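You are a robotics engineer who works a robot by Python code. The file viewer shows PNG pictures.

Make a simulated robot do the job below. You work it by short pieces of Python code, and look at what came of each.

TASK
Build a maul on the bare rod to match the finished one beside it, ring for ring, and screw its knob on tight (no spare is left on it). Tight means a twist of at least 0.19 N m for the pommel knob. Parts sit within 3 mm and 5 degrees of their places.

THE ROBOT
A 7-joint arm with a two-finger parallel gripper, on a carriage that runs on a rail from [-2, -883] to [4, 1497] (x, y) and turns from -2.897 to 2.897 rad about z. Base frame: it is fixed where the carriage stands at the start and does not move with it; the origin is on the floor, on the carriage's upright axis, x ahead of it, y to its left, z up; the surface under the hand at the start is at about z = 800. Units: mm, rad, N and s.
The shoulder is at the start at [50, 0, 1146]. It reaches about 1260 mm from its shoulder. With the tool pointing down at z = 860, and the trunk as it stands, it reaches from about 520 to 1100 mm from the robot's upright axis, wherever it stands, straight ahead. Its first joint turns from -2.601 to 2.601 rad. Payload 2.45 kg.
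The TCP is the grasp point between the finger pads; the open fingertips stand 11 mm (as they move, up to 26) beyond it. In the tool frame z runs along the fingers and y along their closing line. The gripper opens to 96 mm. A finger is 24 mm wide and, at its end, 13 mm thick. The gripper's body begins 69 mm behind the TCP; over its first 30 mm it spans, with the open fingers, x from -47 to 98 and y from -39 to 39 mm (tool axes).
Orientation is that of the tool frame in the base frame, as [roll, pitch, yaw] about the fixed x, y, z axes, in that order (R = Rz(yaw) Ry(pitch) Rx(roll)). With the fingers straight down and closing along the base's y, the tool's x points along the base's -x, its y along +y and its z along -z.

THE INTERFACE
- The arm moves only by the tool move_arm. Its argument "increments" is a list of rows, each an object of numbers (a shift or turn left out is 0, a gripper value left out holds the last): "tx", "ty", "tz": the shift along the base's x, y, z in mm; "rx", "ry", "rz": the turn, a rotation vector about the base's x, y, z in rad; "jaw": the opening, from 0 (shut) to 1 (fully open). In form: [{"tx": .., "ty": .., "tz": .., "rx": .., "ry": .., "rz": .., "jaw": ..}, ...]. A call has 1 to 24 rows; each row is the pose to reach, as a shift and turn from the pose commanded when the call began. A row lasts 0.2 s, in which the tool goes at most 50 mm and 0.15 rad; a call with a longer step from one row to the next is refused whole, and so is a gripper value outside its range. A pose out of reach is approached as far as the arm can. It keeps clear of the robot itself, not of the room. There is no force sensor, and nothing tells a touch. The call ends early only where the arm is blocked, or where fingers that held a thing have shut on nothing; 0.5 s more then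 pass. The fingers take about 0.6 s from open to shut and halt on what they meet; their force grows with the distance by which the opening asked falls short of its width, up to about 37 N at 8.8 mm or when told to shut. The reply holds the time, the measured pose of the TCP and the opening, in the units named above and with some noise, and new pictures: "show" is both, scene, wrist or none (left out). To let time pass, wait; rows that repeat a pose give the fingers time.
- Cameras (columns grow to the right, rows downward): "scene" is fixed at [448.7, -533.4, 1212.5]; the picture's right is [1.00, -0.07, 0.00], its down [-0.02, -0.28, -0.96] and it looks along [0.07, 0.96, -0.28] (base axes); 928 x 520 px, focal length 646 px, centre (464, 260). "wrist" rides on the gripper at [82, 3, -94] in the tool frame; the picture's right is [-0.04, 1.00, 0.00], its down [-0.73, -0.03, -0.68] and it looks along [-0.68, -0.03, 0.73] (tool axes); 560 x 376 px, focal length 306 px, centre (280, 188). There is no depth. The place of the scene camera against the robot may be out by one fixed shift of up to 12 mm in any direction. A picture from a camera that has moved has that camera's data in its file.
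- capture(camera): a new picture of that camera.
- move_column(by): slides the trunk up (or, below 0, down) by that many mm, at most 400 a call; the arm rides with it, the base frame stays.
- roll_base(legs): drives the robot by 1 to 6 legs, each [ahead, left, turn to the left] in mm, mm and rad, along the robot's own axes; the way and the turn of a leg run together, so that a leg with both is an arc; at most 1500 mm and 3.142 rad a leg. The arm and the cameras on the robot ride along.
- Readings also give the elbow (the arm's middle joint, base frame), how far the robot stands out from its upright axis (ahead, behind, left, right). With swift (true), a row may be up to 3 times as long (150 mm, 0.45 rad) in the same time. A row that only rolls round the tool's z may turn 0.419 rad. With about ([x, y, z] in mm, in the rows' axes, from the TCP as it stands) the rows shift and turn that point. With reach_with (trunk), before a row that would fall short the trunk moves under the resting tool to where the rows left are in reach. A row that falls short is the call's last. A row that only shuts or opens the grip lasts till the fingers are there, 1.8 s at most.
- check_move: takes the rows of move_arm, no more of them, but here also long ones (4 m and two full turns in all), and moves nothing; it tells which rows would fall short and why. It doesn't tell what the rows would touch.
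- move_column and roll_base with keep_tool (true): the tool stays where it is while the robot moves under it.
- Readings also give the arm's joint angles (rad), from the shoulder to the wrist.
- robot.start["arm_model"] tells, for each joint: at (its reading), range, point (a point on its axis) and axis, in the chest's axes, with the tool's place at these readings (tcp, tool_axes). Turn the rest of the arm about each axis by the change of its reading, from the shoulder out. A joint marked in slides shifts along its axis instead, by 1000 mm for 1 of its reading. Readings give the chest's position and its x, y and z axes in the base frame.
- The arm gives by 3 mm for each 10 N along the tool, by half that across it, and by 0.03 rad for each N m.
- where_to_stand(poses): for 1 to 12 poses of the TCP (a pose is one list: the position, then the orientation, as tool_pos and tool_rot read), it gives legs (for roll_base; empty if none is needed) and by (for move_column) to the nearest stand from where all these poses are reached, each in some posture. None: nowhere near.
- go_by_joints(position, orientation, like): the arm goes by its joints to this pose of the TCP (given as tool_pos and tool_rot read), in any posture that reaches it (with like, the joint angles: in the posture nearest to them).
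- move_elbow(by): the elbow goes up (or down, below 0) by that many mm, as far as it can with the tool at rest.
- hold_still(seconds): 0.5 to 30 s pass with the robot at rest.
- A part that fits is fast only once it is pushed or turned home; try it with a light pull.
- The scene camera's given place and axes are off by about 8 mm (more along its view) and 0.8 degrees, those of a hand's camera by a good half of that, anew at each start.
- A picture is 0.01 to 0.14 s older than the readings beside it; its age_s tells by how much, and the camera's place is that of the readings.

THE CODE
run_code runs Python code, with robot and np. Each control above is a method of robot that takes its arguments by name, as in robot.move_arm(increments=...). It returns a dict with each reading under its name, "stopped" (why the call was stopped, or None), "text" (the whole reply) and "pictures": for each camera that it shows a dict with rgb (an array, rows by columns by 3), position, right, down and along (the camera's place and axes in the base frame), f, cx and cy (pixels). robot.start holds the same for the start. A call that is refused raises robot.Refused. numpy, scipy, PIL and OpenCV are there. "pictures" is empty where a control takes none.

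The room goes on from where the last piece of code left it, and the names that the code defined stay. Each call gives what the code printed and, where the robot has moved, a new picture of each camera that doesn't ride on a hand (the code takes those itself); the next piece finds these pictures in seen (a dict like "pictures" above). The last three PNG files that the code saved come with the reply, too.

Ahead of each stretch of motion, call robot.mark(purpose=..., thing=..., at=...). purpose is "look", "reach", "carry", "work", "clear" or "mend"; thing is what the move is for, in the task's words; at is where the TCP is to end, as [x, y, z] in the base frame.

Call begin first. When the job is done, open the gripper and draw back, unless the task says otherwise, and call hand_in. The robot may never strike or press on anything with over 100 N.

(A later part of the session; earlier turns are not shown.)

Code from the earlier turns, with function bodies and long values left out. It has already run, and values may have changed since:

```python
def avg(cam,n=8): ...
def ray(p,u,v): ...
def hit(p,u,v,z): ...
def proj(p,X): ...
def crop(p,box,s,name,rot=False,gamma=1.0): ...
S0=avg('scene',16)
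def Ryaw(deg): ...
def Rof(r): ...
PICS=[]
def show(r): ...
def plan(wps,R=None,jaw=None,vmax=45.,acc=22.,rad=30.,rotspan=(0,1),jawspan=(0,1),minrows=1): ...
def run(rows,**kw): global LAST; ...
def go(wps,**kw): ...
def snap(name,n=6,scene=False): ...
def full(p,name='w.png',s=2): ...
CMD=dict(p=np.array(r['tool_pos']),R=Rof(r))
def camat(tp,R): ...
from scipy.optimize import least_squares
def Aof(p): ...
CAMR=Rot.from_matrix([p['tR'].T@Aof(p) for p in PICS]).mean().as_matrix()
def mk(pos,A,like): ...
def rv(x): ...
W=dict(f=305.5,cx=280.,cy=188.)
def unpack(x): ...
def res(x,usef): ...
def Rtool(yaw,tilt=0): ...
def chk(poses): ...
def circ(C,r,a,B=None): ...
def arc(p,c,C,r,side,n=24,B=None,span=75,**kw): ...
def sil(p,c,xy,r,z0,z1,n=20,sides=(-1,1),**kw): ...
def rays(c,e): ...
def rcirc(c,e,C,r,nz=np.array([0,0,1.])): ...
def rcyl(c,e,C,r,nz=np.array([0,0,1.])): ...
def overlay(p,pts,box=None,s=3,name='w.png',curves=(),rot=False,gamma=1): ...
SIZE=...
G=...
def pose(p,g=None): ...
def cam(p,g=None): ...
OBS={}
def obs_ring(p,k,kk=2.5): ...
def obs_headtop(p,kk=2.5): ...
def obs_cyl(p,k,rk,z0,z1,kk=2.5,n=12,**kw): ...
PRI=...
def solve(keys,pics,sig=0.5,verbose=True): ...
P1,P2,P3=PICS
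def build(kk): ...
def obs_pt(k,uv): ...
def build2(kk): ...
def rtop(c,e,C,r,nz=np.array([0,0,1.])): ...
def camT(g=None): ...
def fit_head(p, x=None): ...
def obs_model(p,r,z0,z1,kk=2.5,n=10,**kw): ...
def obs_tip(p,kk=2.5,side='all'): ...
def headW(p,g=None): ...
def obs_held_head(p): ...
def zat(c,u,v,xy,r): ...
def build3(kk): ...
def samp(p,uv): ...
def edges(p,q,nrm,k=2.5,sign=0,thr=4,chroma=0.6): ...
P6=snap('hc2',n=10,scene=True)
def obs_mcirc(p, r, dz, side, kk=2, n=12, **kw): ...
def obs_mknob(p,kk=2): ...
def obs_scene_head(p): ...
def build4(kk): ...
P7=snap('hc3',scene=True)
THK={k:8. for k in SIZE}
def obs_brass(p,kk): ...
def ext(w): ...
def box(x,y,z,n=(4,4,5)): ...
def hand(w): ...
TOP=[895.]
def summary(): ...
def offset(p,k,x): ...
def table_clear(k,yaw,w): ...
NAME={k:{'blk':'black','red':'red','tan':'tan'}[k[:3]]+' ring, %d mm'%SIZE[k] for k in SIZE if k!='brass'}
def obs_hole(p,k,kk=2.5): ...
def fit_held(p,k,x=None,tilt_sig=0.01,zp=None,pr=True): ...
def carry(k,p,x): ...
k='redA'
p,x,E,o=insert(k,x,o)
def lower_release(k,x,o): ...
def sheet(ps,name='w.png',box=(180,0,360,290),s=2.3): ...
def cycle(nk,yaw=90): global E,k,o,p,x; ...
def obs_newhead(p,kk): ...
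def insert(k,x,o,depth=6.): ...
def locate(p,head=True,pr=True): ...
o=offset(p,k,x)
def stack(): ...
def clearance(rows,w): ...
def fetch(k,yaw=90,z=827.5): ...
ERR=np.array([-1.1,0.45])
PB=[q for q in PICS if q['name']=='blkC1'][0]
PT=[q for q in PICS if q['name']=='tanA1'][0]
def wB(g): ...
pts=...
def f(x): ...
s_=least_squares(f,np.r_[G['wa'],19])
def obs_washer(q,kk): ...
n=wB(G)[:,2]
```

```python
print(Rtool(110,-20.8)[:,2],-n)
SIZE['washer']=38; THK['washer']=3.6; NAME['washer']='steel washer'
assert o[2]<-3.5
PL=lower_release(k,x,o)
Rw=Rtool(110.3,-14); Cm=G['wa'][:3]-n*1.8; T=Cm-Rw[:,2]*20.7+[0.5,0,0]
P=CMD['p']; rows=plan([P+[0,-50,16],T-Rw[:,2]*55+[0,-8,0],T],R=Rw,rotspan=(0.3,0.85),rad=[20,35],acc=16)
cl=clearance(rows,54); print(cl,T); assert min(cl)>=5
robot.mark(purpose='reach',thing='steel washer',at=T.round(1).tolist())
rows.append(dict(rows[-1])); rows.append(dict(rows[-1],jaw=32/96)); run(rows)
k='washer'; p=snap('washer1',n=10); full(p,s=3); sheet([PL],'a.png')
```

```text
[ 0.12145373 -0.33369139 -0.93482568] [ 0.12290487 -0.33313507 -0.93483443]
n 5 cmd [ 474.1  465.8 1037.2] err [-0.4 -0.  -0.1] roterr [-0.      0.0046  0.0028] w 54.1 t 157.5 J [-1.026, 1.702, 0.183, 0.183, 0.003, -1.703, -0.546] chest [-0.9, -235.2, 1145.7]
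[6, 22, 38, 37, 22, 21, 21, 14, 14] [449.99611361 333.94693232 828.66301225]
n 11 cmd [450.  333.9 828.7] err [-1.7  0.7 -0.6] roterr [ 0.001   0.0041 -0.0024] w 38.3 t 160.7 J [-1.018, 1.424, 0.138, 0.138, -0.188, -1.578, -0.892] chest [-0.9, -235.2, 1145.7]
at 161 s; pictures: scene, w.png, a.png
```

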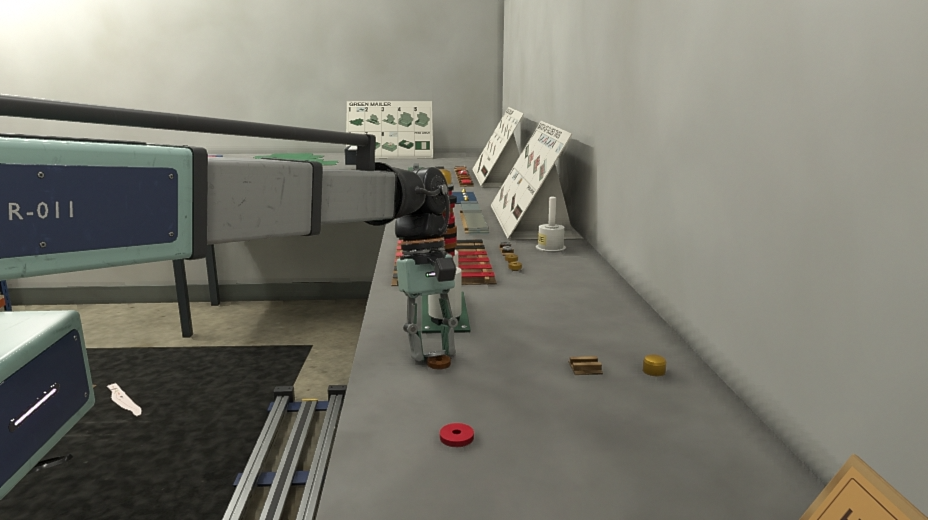

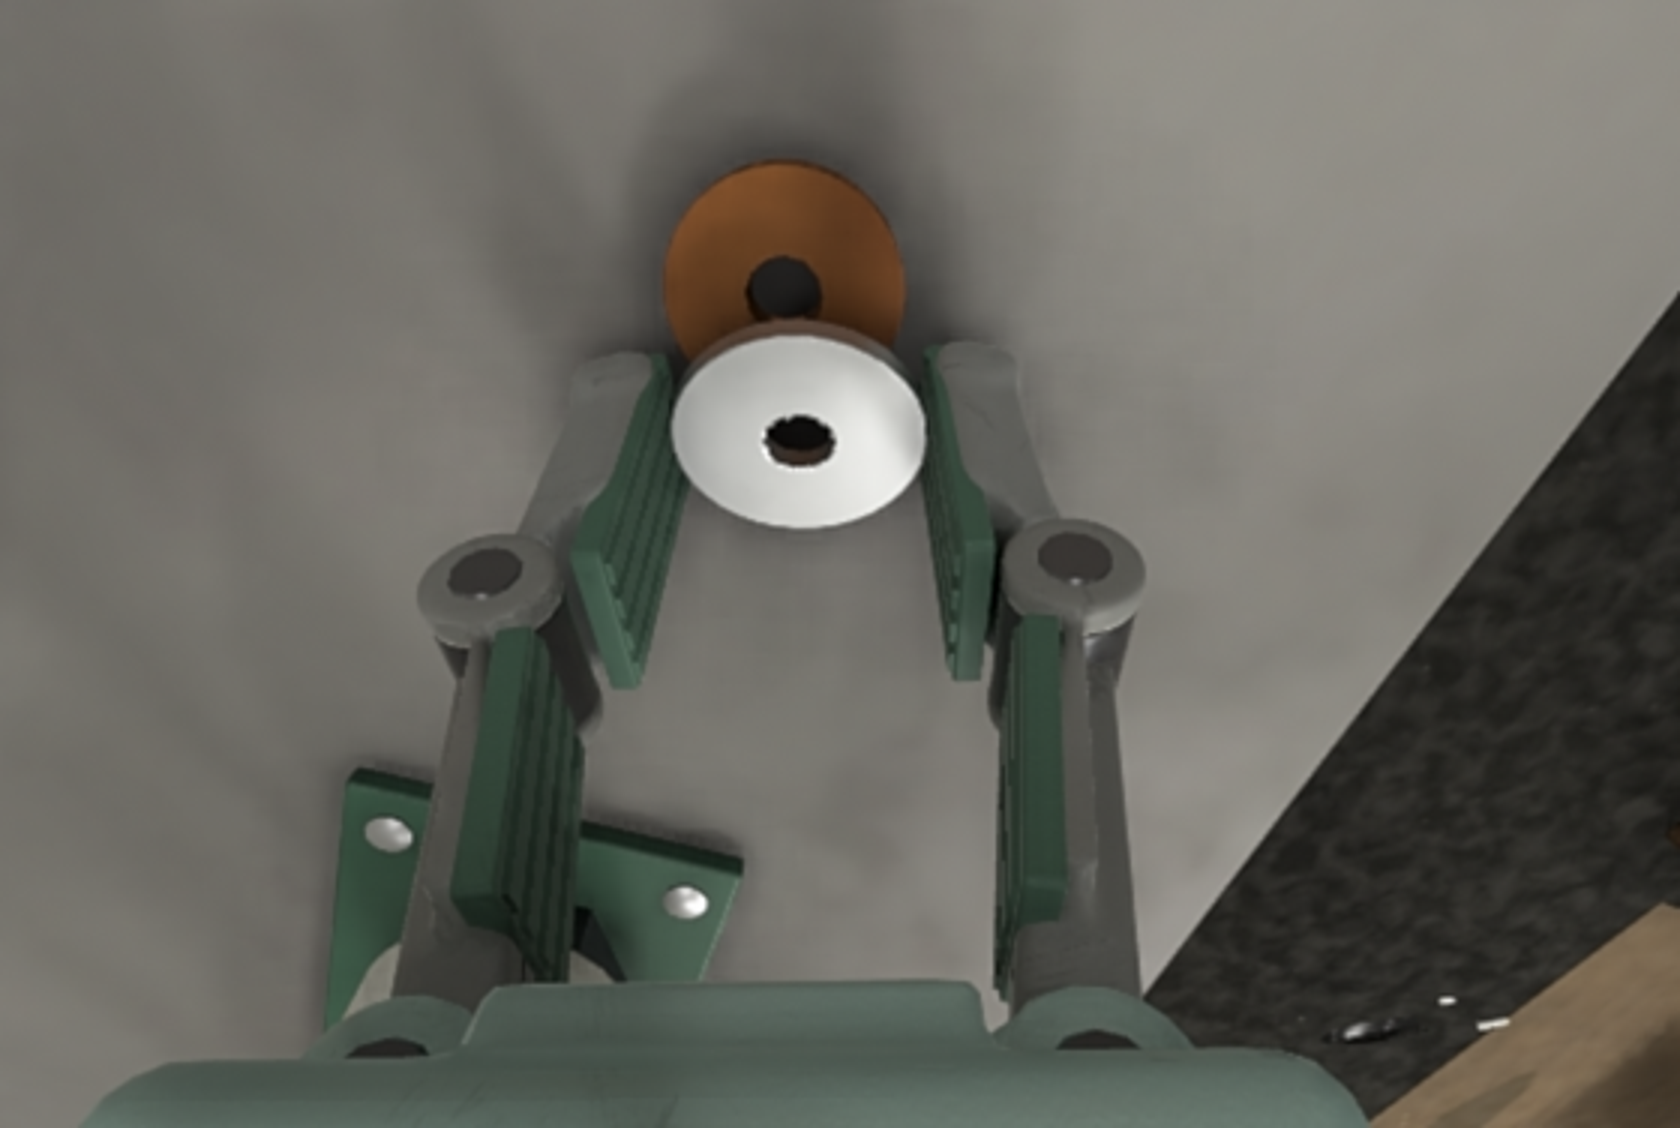

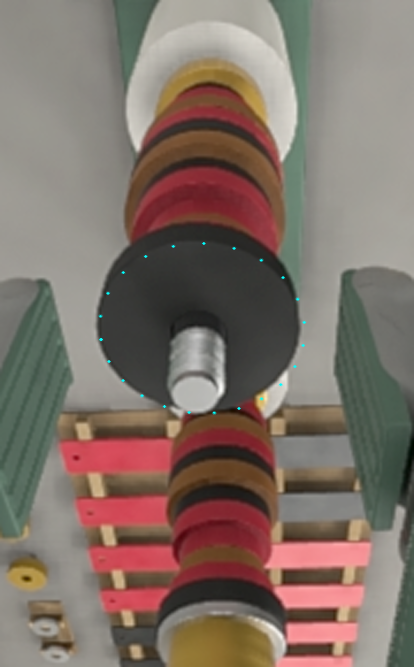

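```python
def fit_washer(p,x,pr=True):
    Rn=p['cR']; c=mk(Rn@G['mt'],Rn@rv(G['mr'])@CAMR,W); r=18.98; x=np.array(x,float)
    for kk in(5,2.5,1.5):
        B=rv([x[3],x[4],0]); e=arc(p,c,x[:3],r,'all',64,B=B,k=kk,sign=-1)
        s=least_squares(lambda x:rcirc(c,e,x[:3],r,rv([x[3],x[4],0])[:,2]),x,loss='cauchy',f_scale=0.3,x_scale=[1,1,1,.02,.02]); x=s.x
    nz=rv([x[3],x[4],0])[:,2]
    if pr: print('washer in tool',(Rn.T@x[:3]).round(2),(Rn.T@nz).round(3),'med',np.median(np.abs(s.fun)).round(2),len(e))
    return x,[e]
x,E=fit_washer(p,np.r_[G['wa'][:3]-CMD['p'],G['wa'][3:]]); t,R=pose(p); print(t+R@p['cR'].T@x[:3],x[3:],G['wa'])
wC=p['cR'].T@x[:3]; wN=p['cR'].T@rv([x[3],x[4],0])[:,2]
# the new stack's rims, from the picture where the tip is in view, as marks for later
G['d_blkC4']=np.zeros(6); RIMS={'r945':(945.,19.9),'r961':(961.,19.9),'r1009':(1009.,19.9)}
for j in RIMS: G[j]=np.zeros(2); PRI[j]=(np.zeros(2),1.0)
def obs_rim(p,j,kk,span=50):
    z,r=RIMS[j]; f=lambda g:np.r_[g['rod']+g[j],z]
    return [(arc(p,cam(p),f(G),r,'near',20,k=kk,span=span),lambda c,e,g:rcirc(c,e,f(g),r))]
for kk in(2.5,1.5):
    OBS['blkC4']=(PL,obs_tip(PL,kk,'far')+obs_newhead(PL,kk)+obs_mcirc(PL,20,104,'near',kk,n=20,span=50)+obs_mcirc(PL,17,72,'near',kk,n=20,span=60)+obs_mcirc(PL,20,56,'near',kk,n=20,span=50)+sum([obs_rim(PL,j,kk) for j in RIMS],[]))
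    solve(['d_blkC4']+list(RIMS),['blkC4'],sig=.3,verbose=kk<2)
overlay(PL,[e for e,_ in OBS['blkC4'][1]],box=(200,0,340,290),s=4,name='a.png')
tilt=np.degrees(np.arctan2(-wN[0],-wN[2])); Rr=Rtool(90,tilt); print(tilt,Rr@wN)
T=np.r_[G['rod']-ERR,G['tip'][0]+12+3.6]-Rr@wC
P=CMD['p']; u=(P-T)[:2]; u/=np.linalg.norm(u)
rows=plan([P+[0,0,55],T+np.r_[u*60,6],T],R=Rr,rotspan=(0.08,0.7),rad=[30,40],acc=15); cl=clearance(rows,38); print(cl,T); assert min(cl)>8 and abs((Rr@wN)[:2]).max()<.03
robot.mark(purpose='carry',thing='steel washer',at=[round(T[0],1),round(T[1],1),1041])
run(rows); p=snap('washer2',n=10); x,E=fit_washer(p,np.r_[Rr@wC,0,0]); overlay(p,E,s=3)
```

```text
washer in tool [-0.7  -0.23 19.94] [-0.117 -0.002 -0.993] med 0.09 64
[450.15117991 330.83416928 808.70267698] [-0.33965988 -0.12380751] [451.01226338 329.84983096 810.26059269  -0.34056543  -0.12564619]
rms 0.188 174
  d_blkC4 [-0.6742, 0.4981, -0.298, -0.0025, -0.0003, -0.0011] +- [0.052, 0.081, 0.078, 0.0, 0.001, 0.001]
  r945 [0.27, 0.15] +- [0.15, 0.08]
  r961 [0.02, 0.6] +- [0.084, 0.065]
  r1009 [0.11, -0.11] +- [0.079, 0.064]
6.713388484871504 [ 0.00168515 -0.          0.99999858]
[18, 29, 32, 39, 55, 47, 34, 22, 17, 16] [ 473.9861972   462.39404567 1070.21527946]
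n 10 cmd [ 474.   462.4 1070.2] err [-1.6 -0.9 -0.5] roterr [0.0018 0.0046 0.0043] w 38.3 t 163.2 J [-1.007, 1.744, 0.173, 0.173, 0.066, -1.646, -0.559] chest [-0.9, -235.1, 1145.7]
washer in tool [-0.79 -0.27 20.04] [-0.113 -0.006 -0.994] med 0.12 64
at 163 s; pictures: scene, a.png, w.png
```

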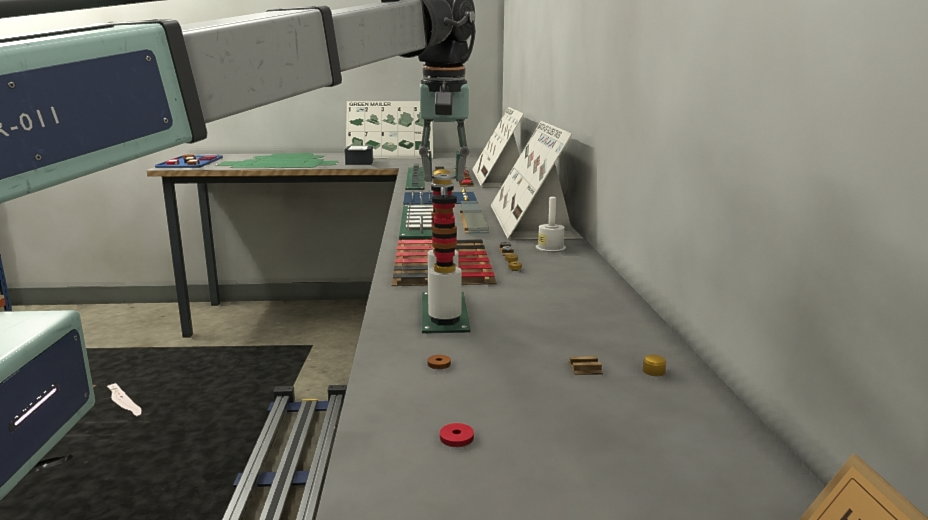

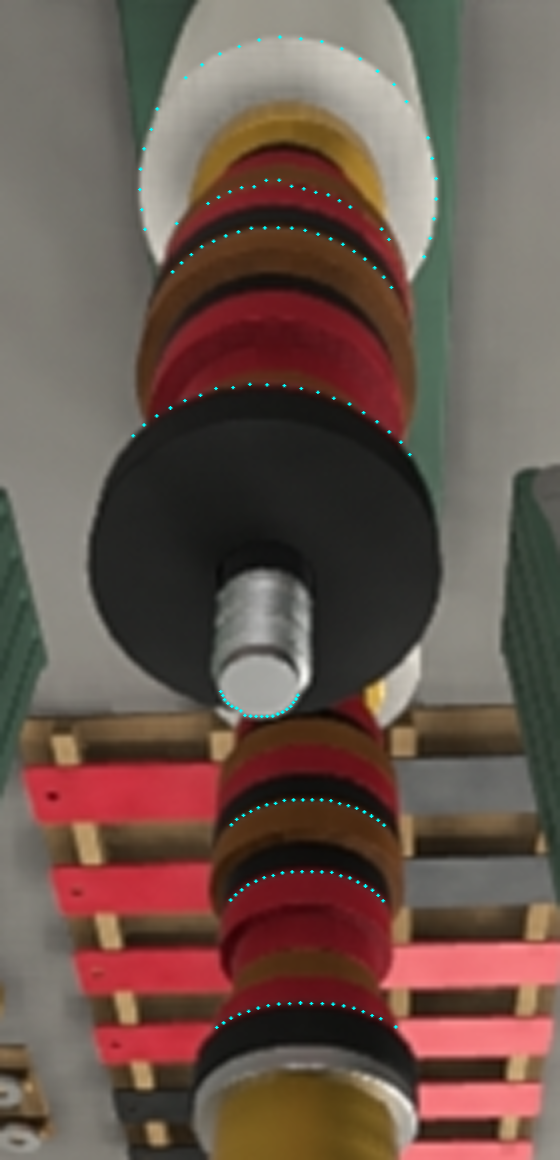

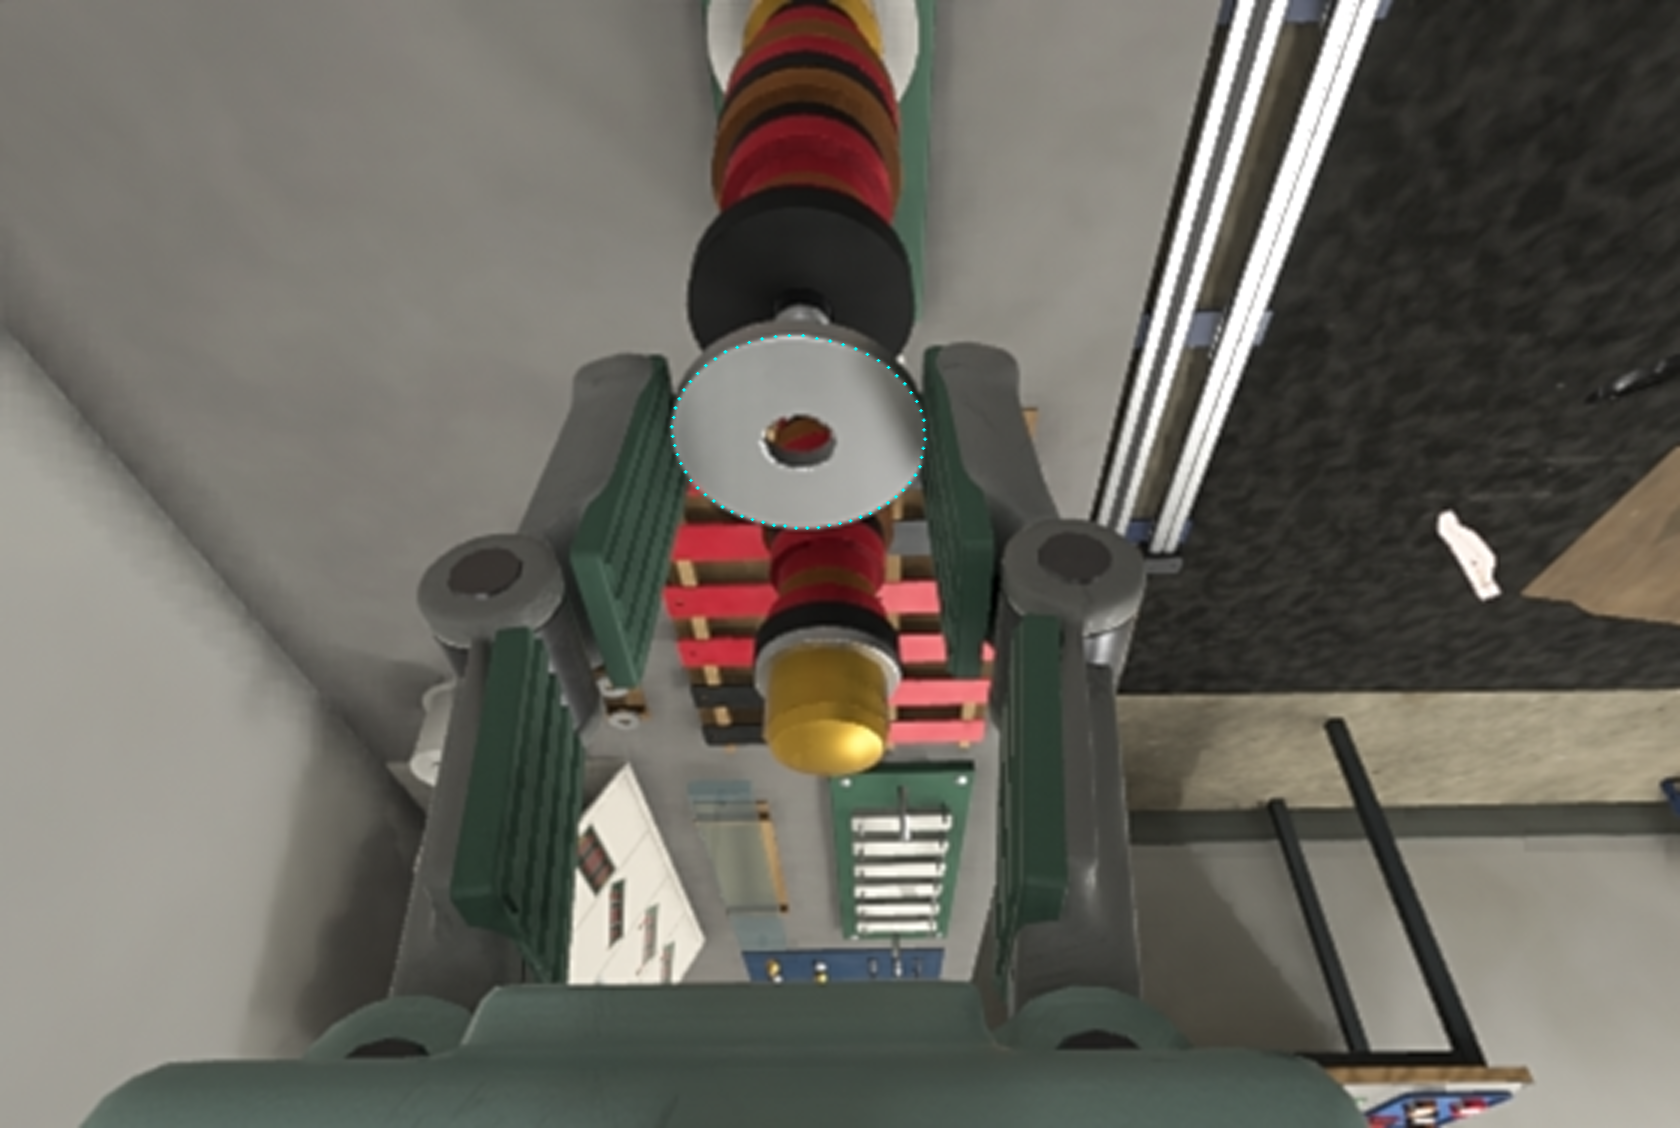

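```python
PW=[q for q in PICS if q['name']=='washer1'][0]; G['d_washer1']=np.zeros(6)
for kk in(3,1.5):
    OBS['washer1']=(PW,obs_ring(PW,'tanB',kk)[1:]+obs_hole(PW,'tanB',kk)+2*(obs_pt('s1',(388/3,834/3))+obs_pt('s2',(685.5/3,902.5/3)))+[(arc(PW,cam(PW),np.r_[G['tanB'],807.8],16.88,'near',30,k=kk,span=110,sign=-1),lambda c,e,g:rcirc(c,e,np.r_[g['tanB'],807.8],16.88))][:0])
    solve(['d_washer1'],['washer1'],sig=.3,verbose=kk<2)
e=arc(PW,cam(PW),G['wa'][:3],18.8,'all',64,B=wB(G),k=5,sign=-1)
for r_ in(18.98,18.85,18.7):
    s_=least_squares(lambda x:rcirc(cam(PW),e,x[:3],r_,rv([x[3],x[4],0])[:,2]),G['wa'],loss='cauchy',f_scale=.3); print(r_,s_.x.round(2),(s_.x[:3]-G['wa'][:3])@n)
def locate2(p,rims=('r961','r1009'),pr=True):
    nm='d_'+p['name']; G[nm]=np.zeros(6)
    for kk in(2.5,1.5):
        ob=obs_mknob(p,kk)+obs_mcirc(p,20,104,'near',kk,n=20,span=50)+obs_model(p,19.9,1010,1016,kk,n=6)+sum([obs_rim(p,j,kk,65 if j=='r1009' else 50) for j in rims],[])+obs_newhead(p,kk)
        OBS[p['name']]=(p,ob); solve([nm],[p['name']],verbose=False,sig=0.3)
    t,R=pose(p)
    if pr: print('pose err',(t-p['cp']).round(2),'vs readings',G[nm].round(3),[(len(e),float(np.median(np.abs(fn(cam(p),e,G))).round(2))) for e,fn in ob if len(e)])
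    return t,R
locate2(p); o=offset(p,k,x)
```

```text
rms 0.2 46
  d_washer1 [0.0198, -0.4949, 0.1964, 0.0004, 0.0001, 0.0011] +- [0.046, 0.044, 0.137, 0.001, 0.001, 0.001]
18.98 [450.17 330.38 808.8   -0.34  -0.12] -1.0859147442205184
18.85 [450.24 330.03 809.69  -0.34  -0.12] -0.37646916960955135
18.7 [450.31 329.63 810.72  -0.34  -0.12] 0.4421212201676573
pose err [-1.36  0.1  -0.62] vs readings [ 0.418  0.686 -0.2   -0.001 -0.    -0.   ] [(14, 0.2), (18, 0.09), (12, 0.14), (20, 0.08), (20, 0.09), (10, 0.09)]
underside from tip [-0.34 -0.21 11.29] tilt [ 0.009 -0.005]
at 163 s; pictures: none, as the robot has not moved
```

```python
def fit_washer(p,x,pr=True):
    Rn=p['cR']; c=mk(Rn@G['mt'],Rn@rv(G['mr'])@CAMR,W); r=18.79; x=np.array(x,float)
    for kk in(5,2.5,1.5):
        B=rv([x[3],x[4],0]); e=arc(p,c,x[:3],r,'all',64,B=B,k=kk,sign=-1)
        s=least_squares(lambda x:rcirc(c,e,x[:3],r,rv([x[3],x[4],0])[:,2]),x,loss='cauchy',f_scale=0.3,x_scale=[1,1,1,.02,.02]); x=s.x
    nz=rv([x[3],x[4],0])[:,2]
    if pr: print('washer in tool',(Rn.T@x[:3]).round(2),(Rn.T@nz).round(3),'med',np.median(np.abs(s.fun)).round(2),len(e))
    return x,[e]
x,E=fit_washer(p,x); o=offset(p,k,x)
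e=pose(p)[0]-CMD['p']; d=-o[:2]-0.6*(ERR-e[:2]); h=o[2]-e[2]-0.7
run([dict(tx=d[0],ty=d[1],tz=-z) for z in(h*.45,h*.85,h+2.2,h+5.5)])
p=snap('washer3'); locate2(p); x,E=fit_washer(p,x); o=offset(p,k,x); crop(p,(200,70,330,200),6,'w.png',gamma=.8)
```

```text
washer in tool [ 0.02 -0.18 18.9 ] [-0.113 -0.006 -0.994] med 0.12 64
underside from tip [-0.43 -1.15 12.33] tilt [ 0.009 -0.005]
n 4 cmd [ 474.3  463.3 1052.5] err [ 0.2  0.1 -0.1] roterr [0.0028 0.0046 0.0043] w 38.3 t 164.4 J [-1.007, 1.721, 0.173, 0.173, 0.066, -1.621, -0.562] chest [-0.9, -235.1, 1145.7]
pose err [-0.54  0.51 -0.82] vs readings [-0.825  0.303 -1.04  -0.001 -0.001 -0.   ] [(16, 0.19), (19, 0.09), (10, 0.24), (20, 0.06), (20, 0.11), (12, 0.09)]
washer in tool [ 0.02 -0.18 18.89] [-0.112 -0.005 -0.994] med 0.13 64
underside from tip [ 0.67  0.24 -5.61] tilt [ 0.008 -0.007]
at 164 s; pictures: scene, w.png
```

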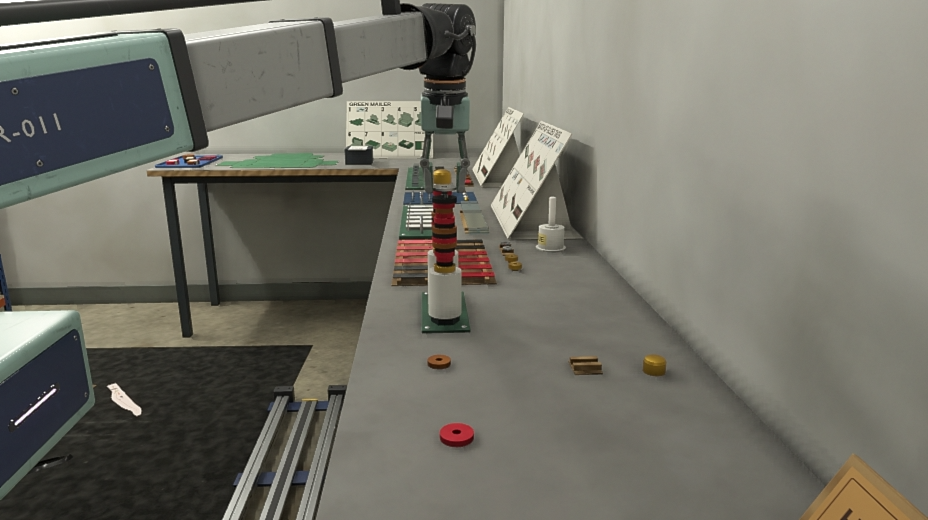

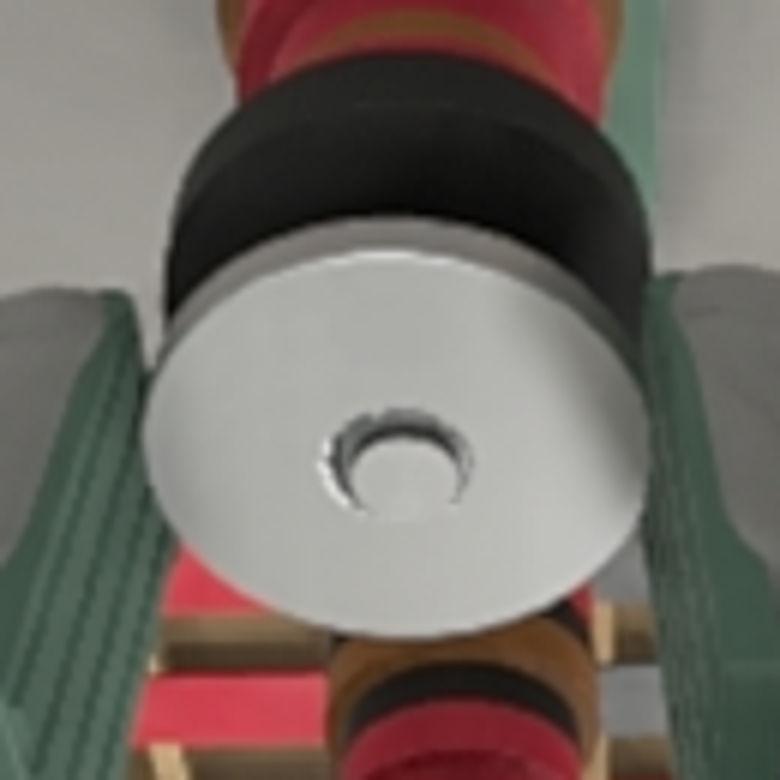

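```python
kn=[hit(cam(P1),602/3,477/3,820),hit(cam(S0),350+1218/4,300+244/4,820)]; print(kn)
s_=least_squares(lambda q:np.r_[rcyl(cam(P1),np.array([[568,472],[634,468]])/3,q,16),rcyl(cam(S0),np.array([[350+1173/4,300+260/4],[350+1264/4,300+262/4]]),q,16)],kn[0][:2]); print(s_.x,s_.fun)
G['knob']=(s_.x+kn[0][:2])/2
c=cam(P6); print([round(zat(c,u/6+90,v/6,G['model'],r),1) for u,v,r in((290,388,19.5),(290,421,19),(290,437,16),(290,598,16),(290,640,15))])
rows=[dict(tx=-.3,ty=-.1,tz=-5),dict(tx=-.3,ty=-.1,tz=-8),dict(tx=-.3,ty=-.1,tz=-8),dict(tx=-.3,ty=-.1,tz=-8,jaw=54/96)]
run(rows); TOP[0]=1020.6
PV=snap('washer4',n=10); PV['marks']=proj(cam(PV),circ(np.r_[G['rod'],TOP[0]],19,np.linspace(0,6.28,24))); sheet([PV],'a.png',s=3.5)
P=CMD['p']; T=np.r_[G['knob']+[0.8,0],862]
rows=plan([P+[0,-45,18],T+[0,0,35],T],R=Rtool(100),rotspan=(0.2,0.85),rad=[20,25],acc=18); cl=clearance(rows,54); print(cl); assert min(cl)>=5 and T[0]<772
robot.mark(purpose='reach',thing='pommel knob',at=[round(T[0],1),round(T[1],1),830])
run(rows); p=snap('knob0',n=10); full(p,s=3)
```

```text
[array([759.4735502 , 264.40061597, 820.        ]), array([759.10456448, 260.98116403, 820.        ])]
[767.26815231 278.9904803 ] [ 0.02489053 -0.53373133 -0.06894293 -0.55157979]
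[np.float64(1016.9), np.float64(1020.0), np.float64(1020.5), np.float64(1036.9), np.float64(1040.9)]
n 4 cmd [ 474.   463.2 1044.5] err [-0.9 -0.  -1.1] roterr [-0.0002  0.0036  0.0032] w 53.6 t 165.5 J [-1.009, 1.712, 0.173, 0.173, 0.066, -1.613, -0.56] chest [-0.9, -235.1, 1145.7]
[10, 24, 35, 61, 91, 126, 156, 188, 223, 259, 267, 267]
n 12 cmd [764.2 271.7 862. ] err [-0.1 -0.5 -0.1] roterr [-0.0028  0.0042  0.0003] w 53.6 t 168.4 J [-0.616, 1.494, 0.209, 0.209, 0.0, -1.499, -1.129] chest [-0.9, -235.2, 1145.7]
at 168 s; pictures: scene, a.png, w.png
```

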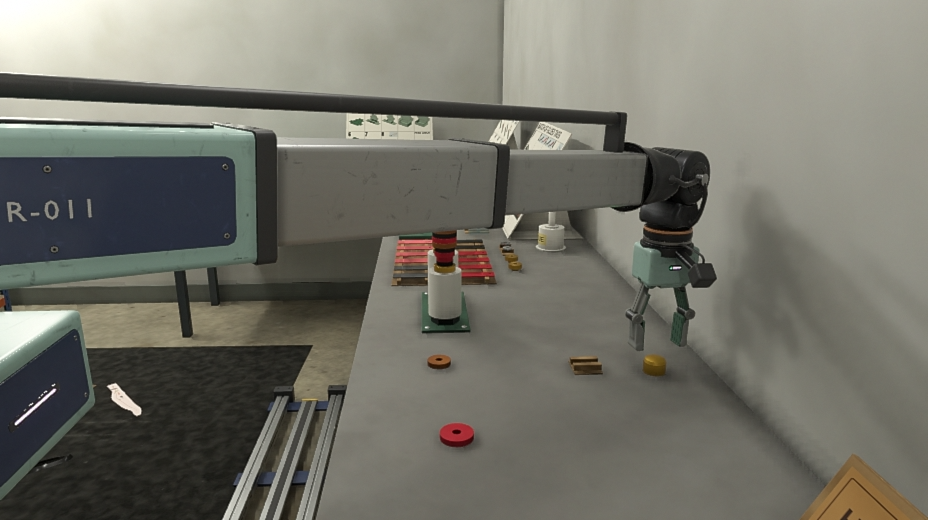

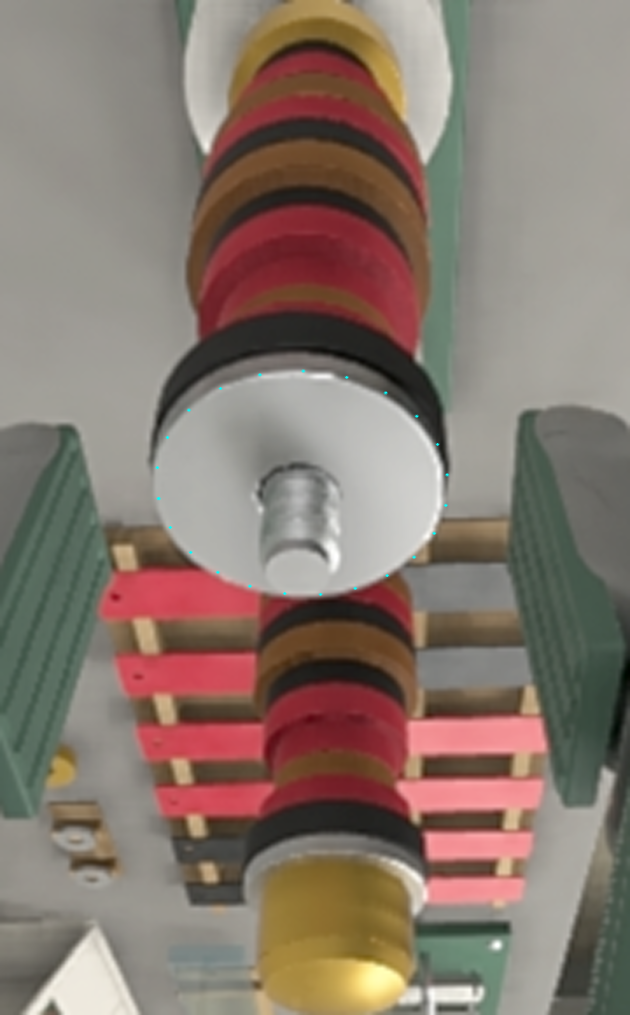

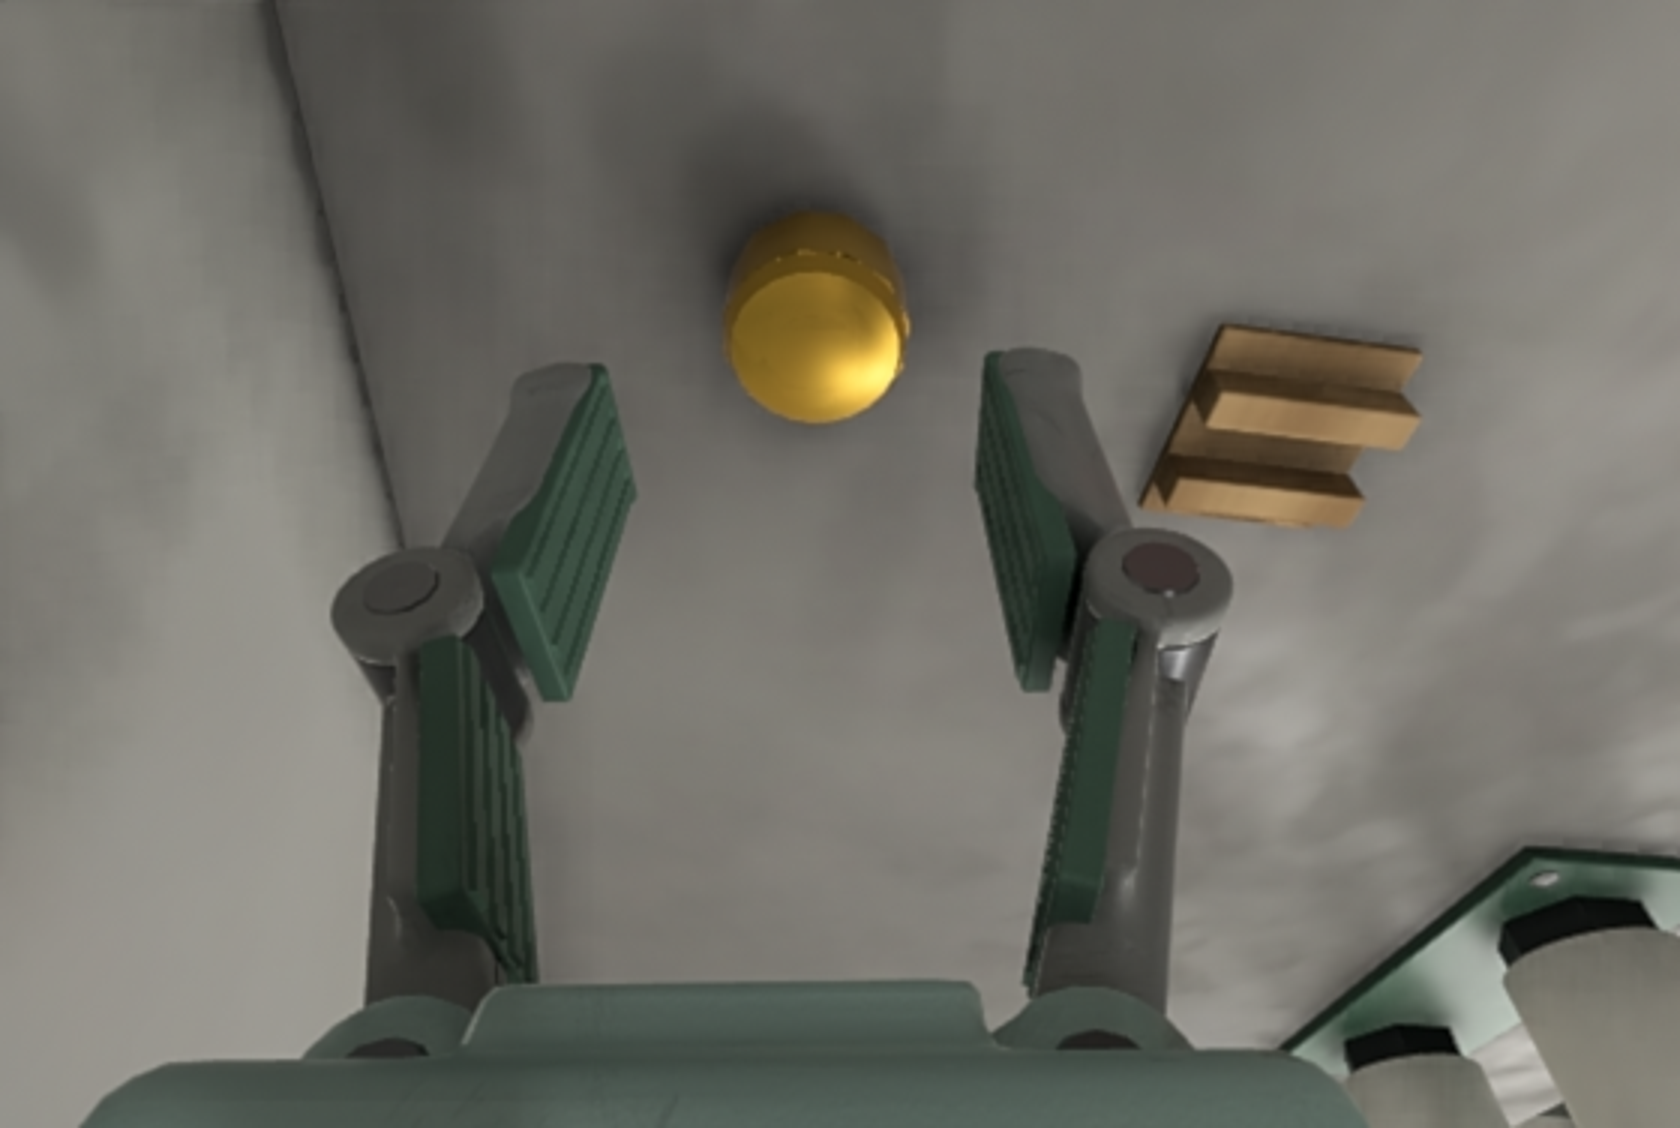

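```python
PK=p; c=cam(PK)
kb=np.array([[816,212],[770,224],[865,224]])/3; kc=np.array([[730,345],[902,345],[816,272],[816,423]])/3
s_=least_squares(lambda q:np.r_[rcirc(c,kb,np.r_[q[:2],799.8],15.9),rcirc(c,kc,q[:3],q[3])],[761,271,820,14.5]); q=s_.x; print(q)
for kk in(3,1.5):
    eb=arc(PK,c,np.r_[q[:2],799.8],15.9,'near',24,k=kk,span=65,chroma=1.5); ec=arc(PK,c,q[:3],q[3],'all',40,k=kk,sign=-1,chroma=1.5); es=sil(PK,c,q[:2],16,803,815,8,k=kk,chroma=1.5)
    s_=least_squares(lambda q:np.r_[rcirc(c,eb,np.r_[q[:2],799.8],15.9),rcirc(c,ec,q[:3],q[3]),rcyl(c,es,q[:2],16)],q,loss='cauchy',f_scale=.3); q=s_.x
print(q,pose(PK)[0]-PK['cp'])
overlay(PK,[eb,ec,es],box=(230,60,315,150),s=11,gamma=.7)
PF=[q_ for q_ in PICS if q_['name']=='redF1'][0]; a=np.linspace(0,6.28,50)
overlay(PF,[proj(cam(PF),circ(q[:3],q[3],a)),proj(cam(PF),circ(np.r_[q[:2],799.8],16,a))],box=(105,195,185,280),s=9,gamma=.7,name='a.png')
overlay(P7,[proj(cam(P7),circ(np.r_[G['model'],1020.6+q[2]-799.8],q[3],a)),proj(cam(P7),circ(np.r_[G['model'],1020.6],16,a))],box=(95,85,185,170),s=10,gamma=.7,name='b.png')
```

```text
[762.33129052 269.25202717 819.46430155  14.26890615]
[762.54922669 269.38975403 819.18782646  14.02865855] [ 0.01890992 -0.5368761   0.03525341]
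at 168 s; pictures: w.png, a.png, b.png
```

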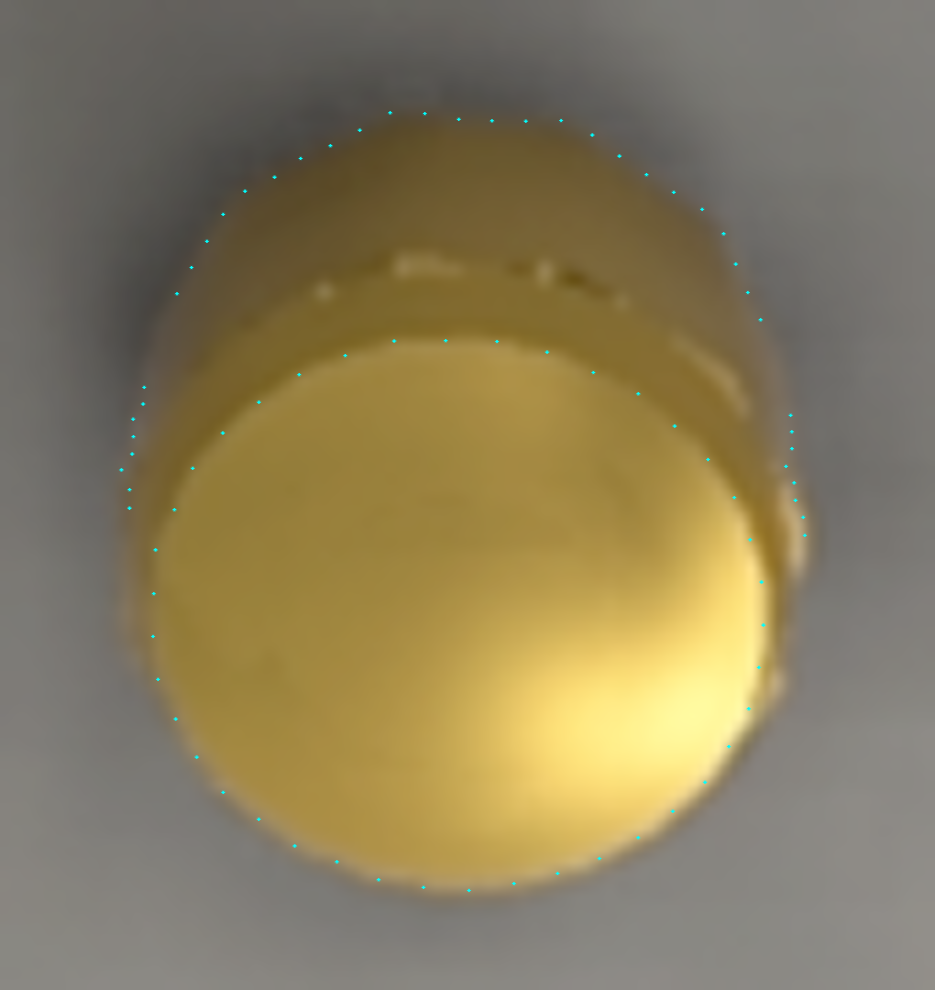

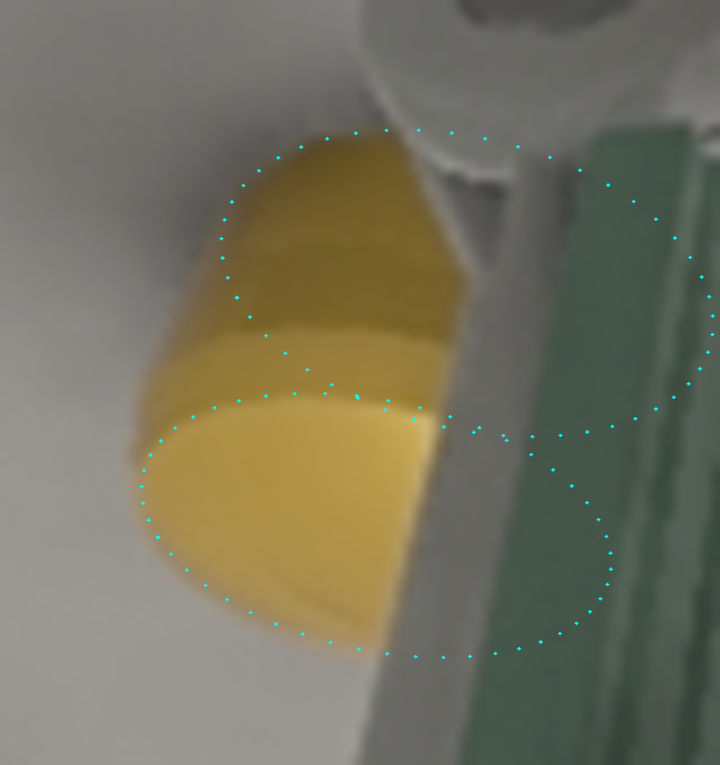

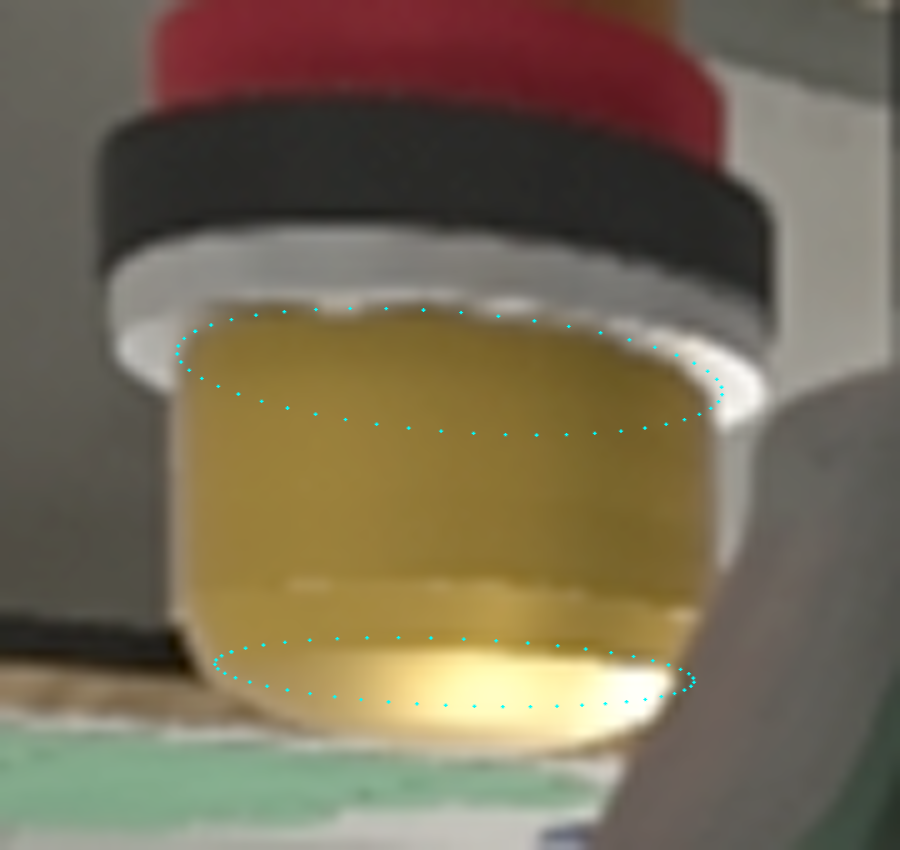

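```python
robot.mark(purpose='reach',thing='pommel knob',at=[762.6,269.2,829])
rows=plan([[763.0,269.5,829.]]); rows.append(dict(rows[-1])); rows.append(dict(rows[-1],jaw=21/96)); run(rows)
def fit_knob(p,x,pr=True,zp=None,tilt_sig=.01,rc=14.05):
    # x: centre of the cap's rim (20 mm over the underside) from the TCP, commanded axes
    Rn=p['cR']; c=mk(Rn@G['mt'],Rn@rv(G['mr'])@CAMR,W); x=np.array(x,float); t0=x[3:].copy()
    for kk in(4,2,1.5):
        B=rv([x[3],x[4],0]); ec=arc(p,c,x[:3],rc,'all',56,B=B,k=kk,sign=-1); eb=arc(p,c,x[:3]-20*B[:,2],15.8,'near',24,B=B,k=kk,span=60,chroma=1.5)
        def f(x):
            nz=rv([x[3],x[4],0])[:,2]; return np.r_[rcirc(c,ec,x[:3],rc,nz),rcirc(c,eb,x[:3]-20*nz,15.8,nz)*.6,(x[3:]-t0)/tilt_sig*.3,[] if zp is None else np.full(30,x[2]-zp)]
        s=least_squares(f,x,loss='cauchy',f_scale=.3,x_scale=[1,1,1,.02,.02]); x=s.x
    if pr: print('knob in tool',(Rn.T@x[:3]).round(2),(Rn.T@rv([x[3],x[4],0])[:,2]).round(3),'med',np.median(np.abs(s.fun)).round(2),len(ec),len(eb))
    return x,[ec,eb]
k='knob'; THK[k]=20.; p=snap('knob1',n=10); PK1=p; x,E=fit_knob(p,[0,0,-9,0,0],tilt_sig=.002); t,R=pose(p); print(t-p['cp'],t+R@p['cR'].T@x[:3]); fit_knob(p,x,zp=819.8-t[2],tilt_sig=.002)
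overlay(p,E,box=(200,95,330,205),s=8,gamma=.7)
```

```text
n 4 cmd [763.  269.5 829. ] err [-1.  -0.7  1. ] roterr [-0.0028  0.0042  0.0003] w 31.9 t 170.0 J [-0.616, 1.457, 0.211, 0.211, 0.0, -1.461, -1.129] chest [-0.9, -235.1, 1145.7]
knob in tool [ 0.   -0.21 10.29] [ 0.001  0.    -1.   ] med 0.13 49 24
[-0.4731711   0.11683149  0.93779487] [762.68993836 269.6310183  819.64534059]
knob in tool [ 0.1  -0.19 10.15] [ 0.002  0.001 -1.   ] med 0.07 49 24
at 170 s; pictures: scene, w.png
```

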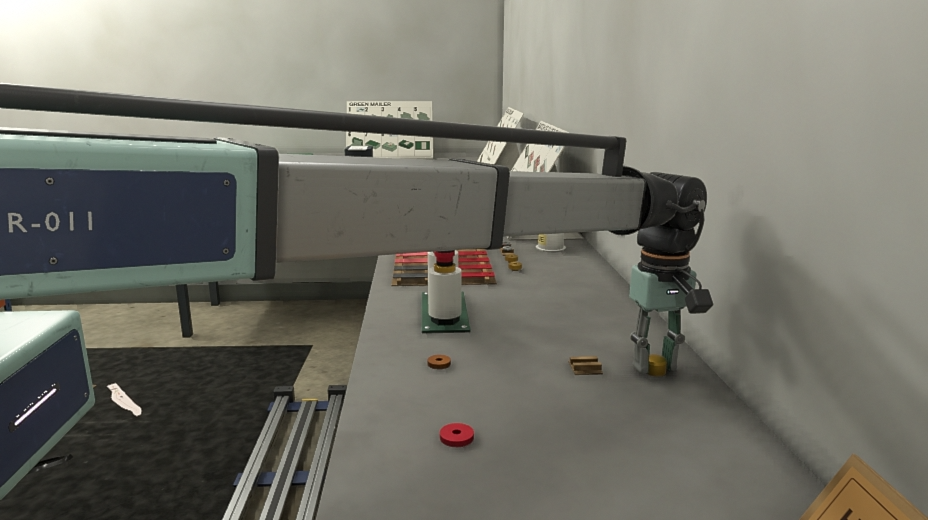

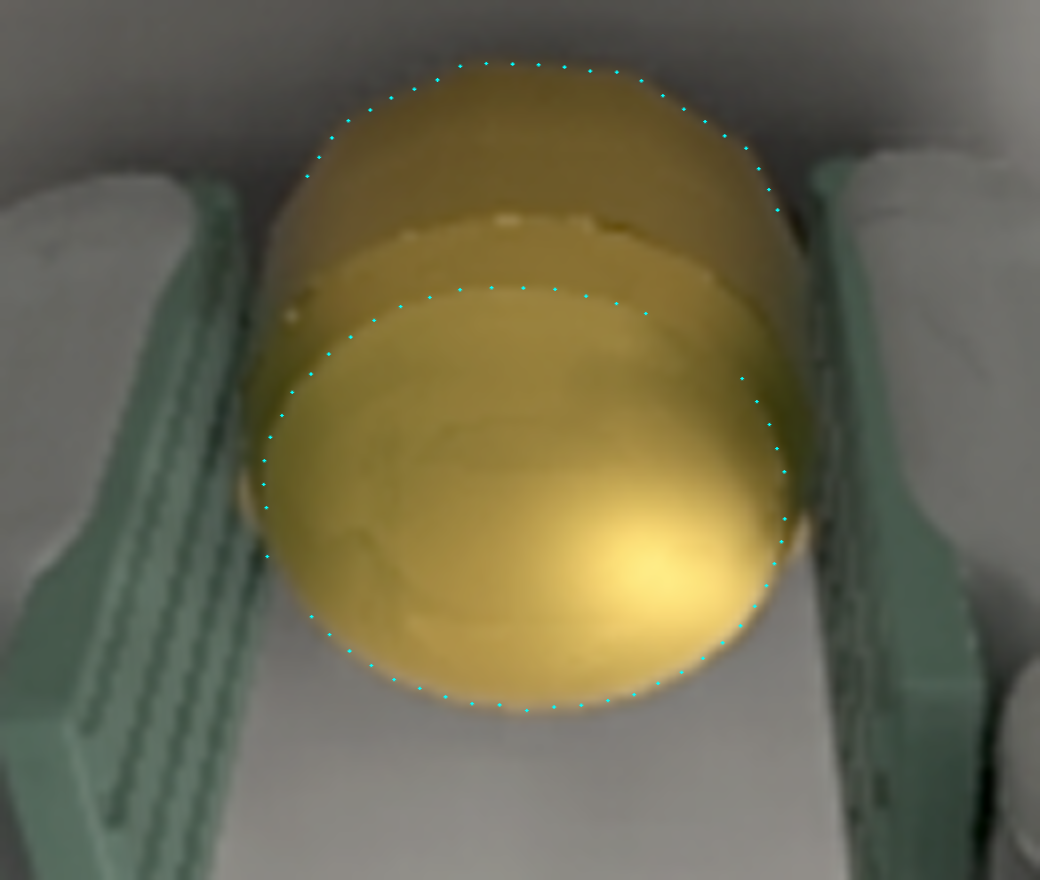

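```python
kC=np.array([0.05,-0.2,10.22]); Rr=Rtool(175); ERR=np.array([-1.05,0.45])
T=np.r_[G['rod']-ERR,G['tip'][0]+11+20]-Rr@kC; P=CMD['p']; u=(P-T)[:2]; u/=np.linalg.norm(u)
rows=plan([P+[0,0,50],T+np.r_[u*60,7],T],R=Rr,rotspan=(0.22,0.93),rad=[30,40],acc=16); cl=clearance(rows,32)
mx=[round((CMD['p']+[r['tx'],r['ty'],r['tz']]+hand(32)@(rv([r['rx'],r['ry'],r['rz']])@CMD['R']).T)[:,0].max()) for r in rows]; print(cl,mx); assert min(cl)>8 and max(mx)<835
robot.mark(purpose='carry',thing='pommel knob',at=[473.1,465.9,1060])
run(rows); p=snap('knob2',n=10,scene=True); x,E=fit_knob(p,np.r_[Rr@kC,0,0],tilt_sig=.003); full(p,s=3)
```

```text
[266, 263, 233, 200, 168, 143, 128, 108, 76, 46, 24, 17, 18] [825, 821, 796, 768, 739, 722, 705, 685, 664, 639, 611, 592, 585]
n 13 cmd [ 474.1  465.2 1076.1] err [-0.4  0.3 -0.9] roterr [-0.0022  0.0042 -0.0047] w 31.9 t 173.1 J [-1.026, 1.747, 0.187, 0.187, 0.002, -1.751, -2.025] chest [-0.8, -235.1, 1145.7]
knob in tool [ 0.19 -0.17 10.06] [ 0.001  0.    -1.   ] med 0.15 45 24
at 173 s; pictures: scene, w.png
```

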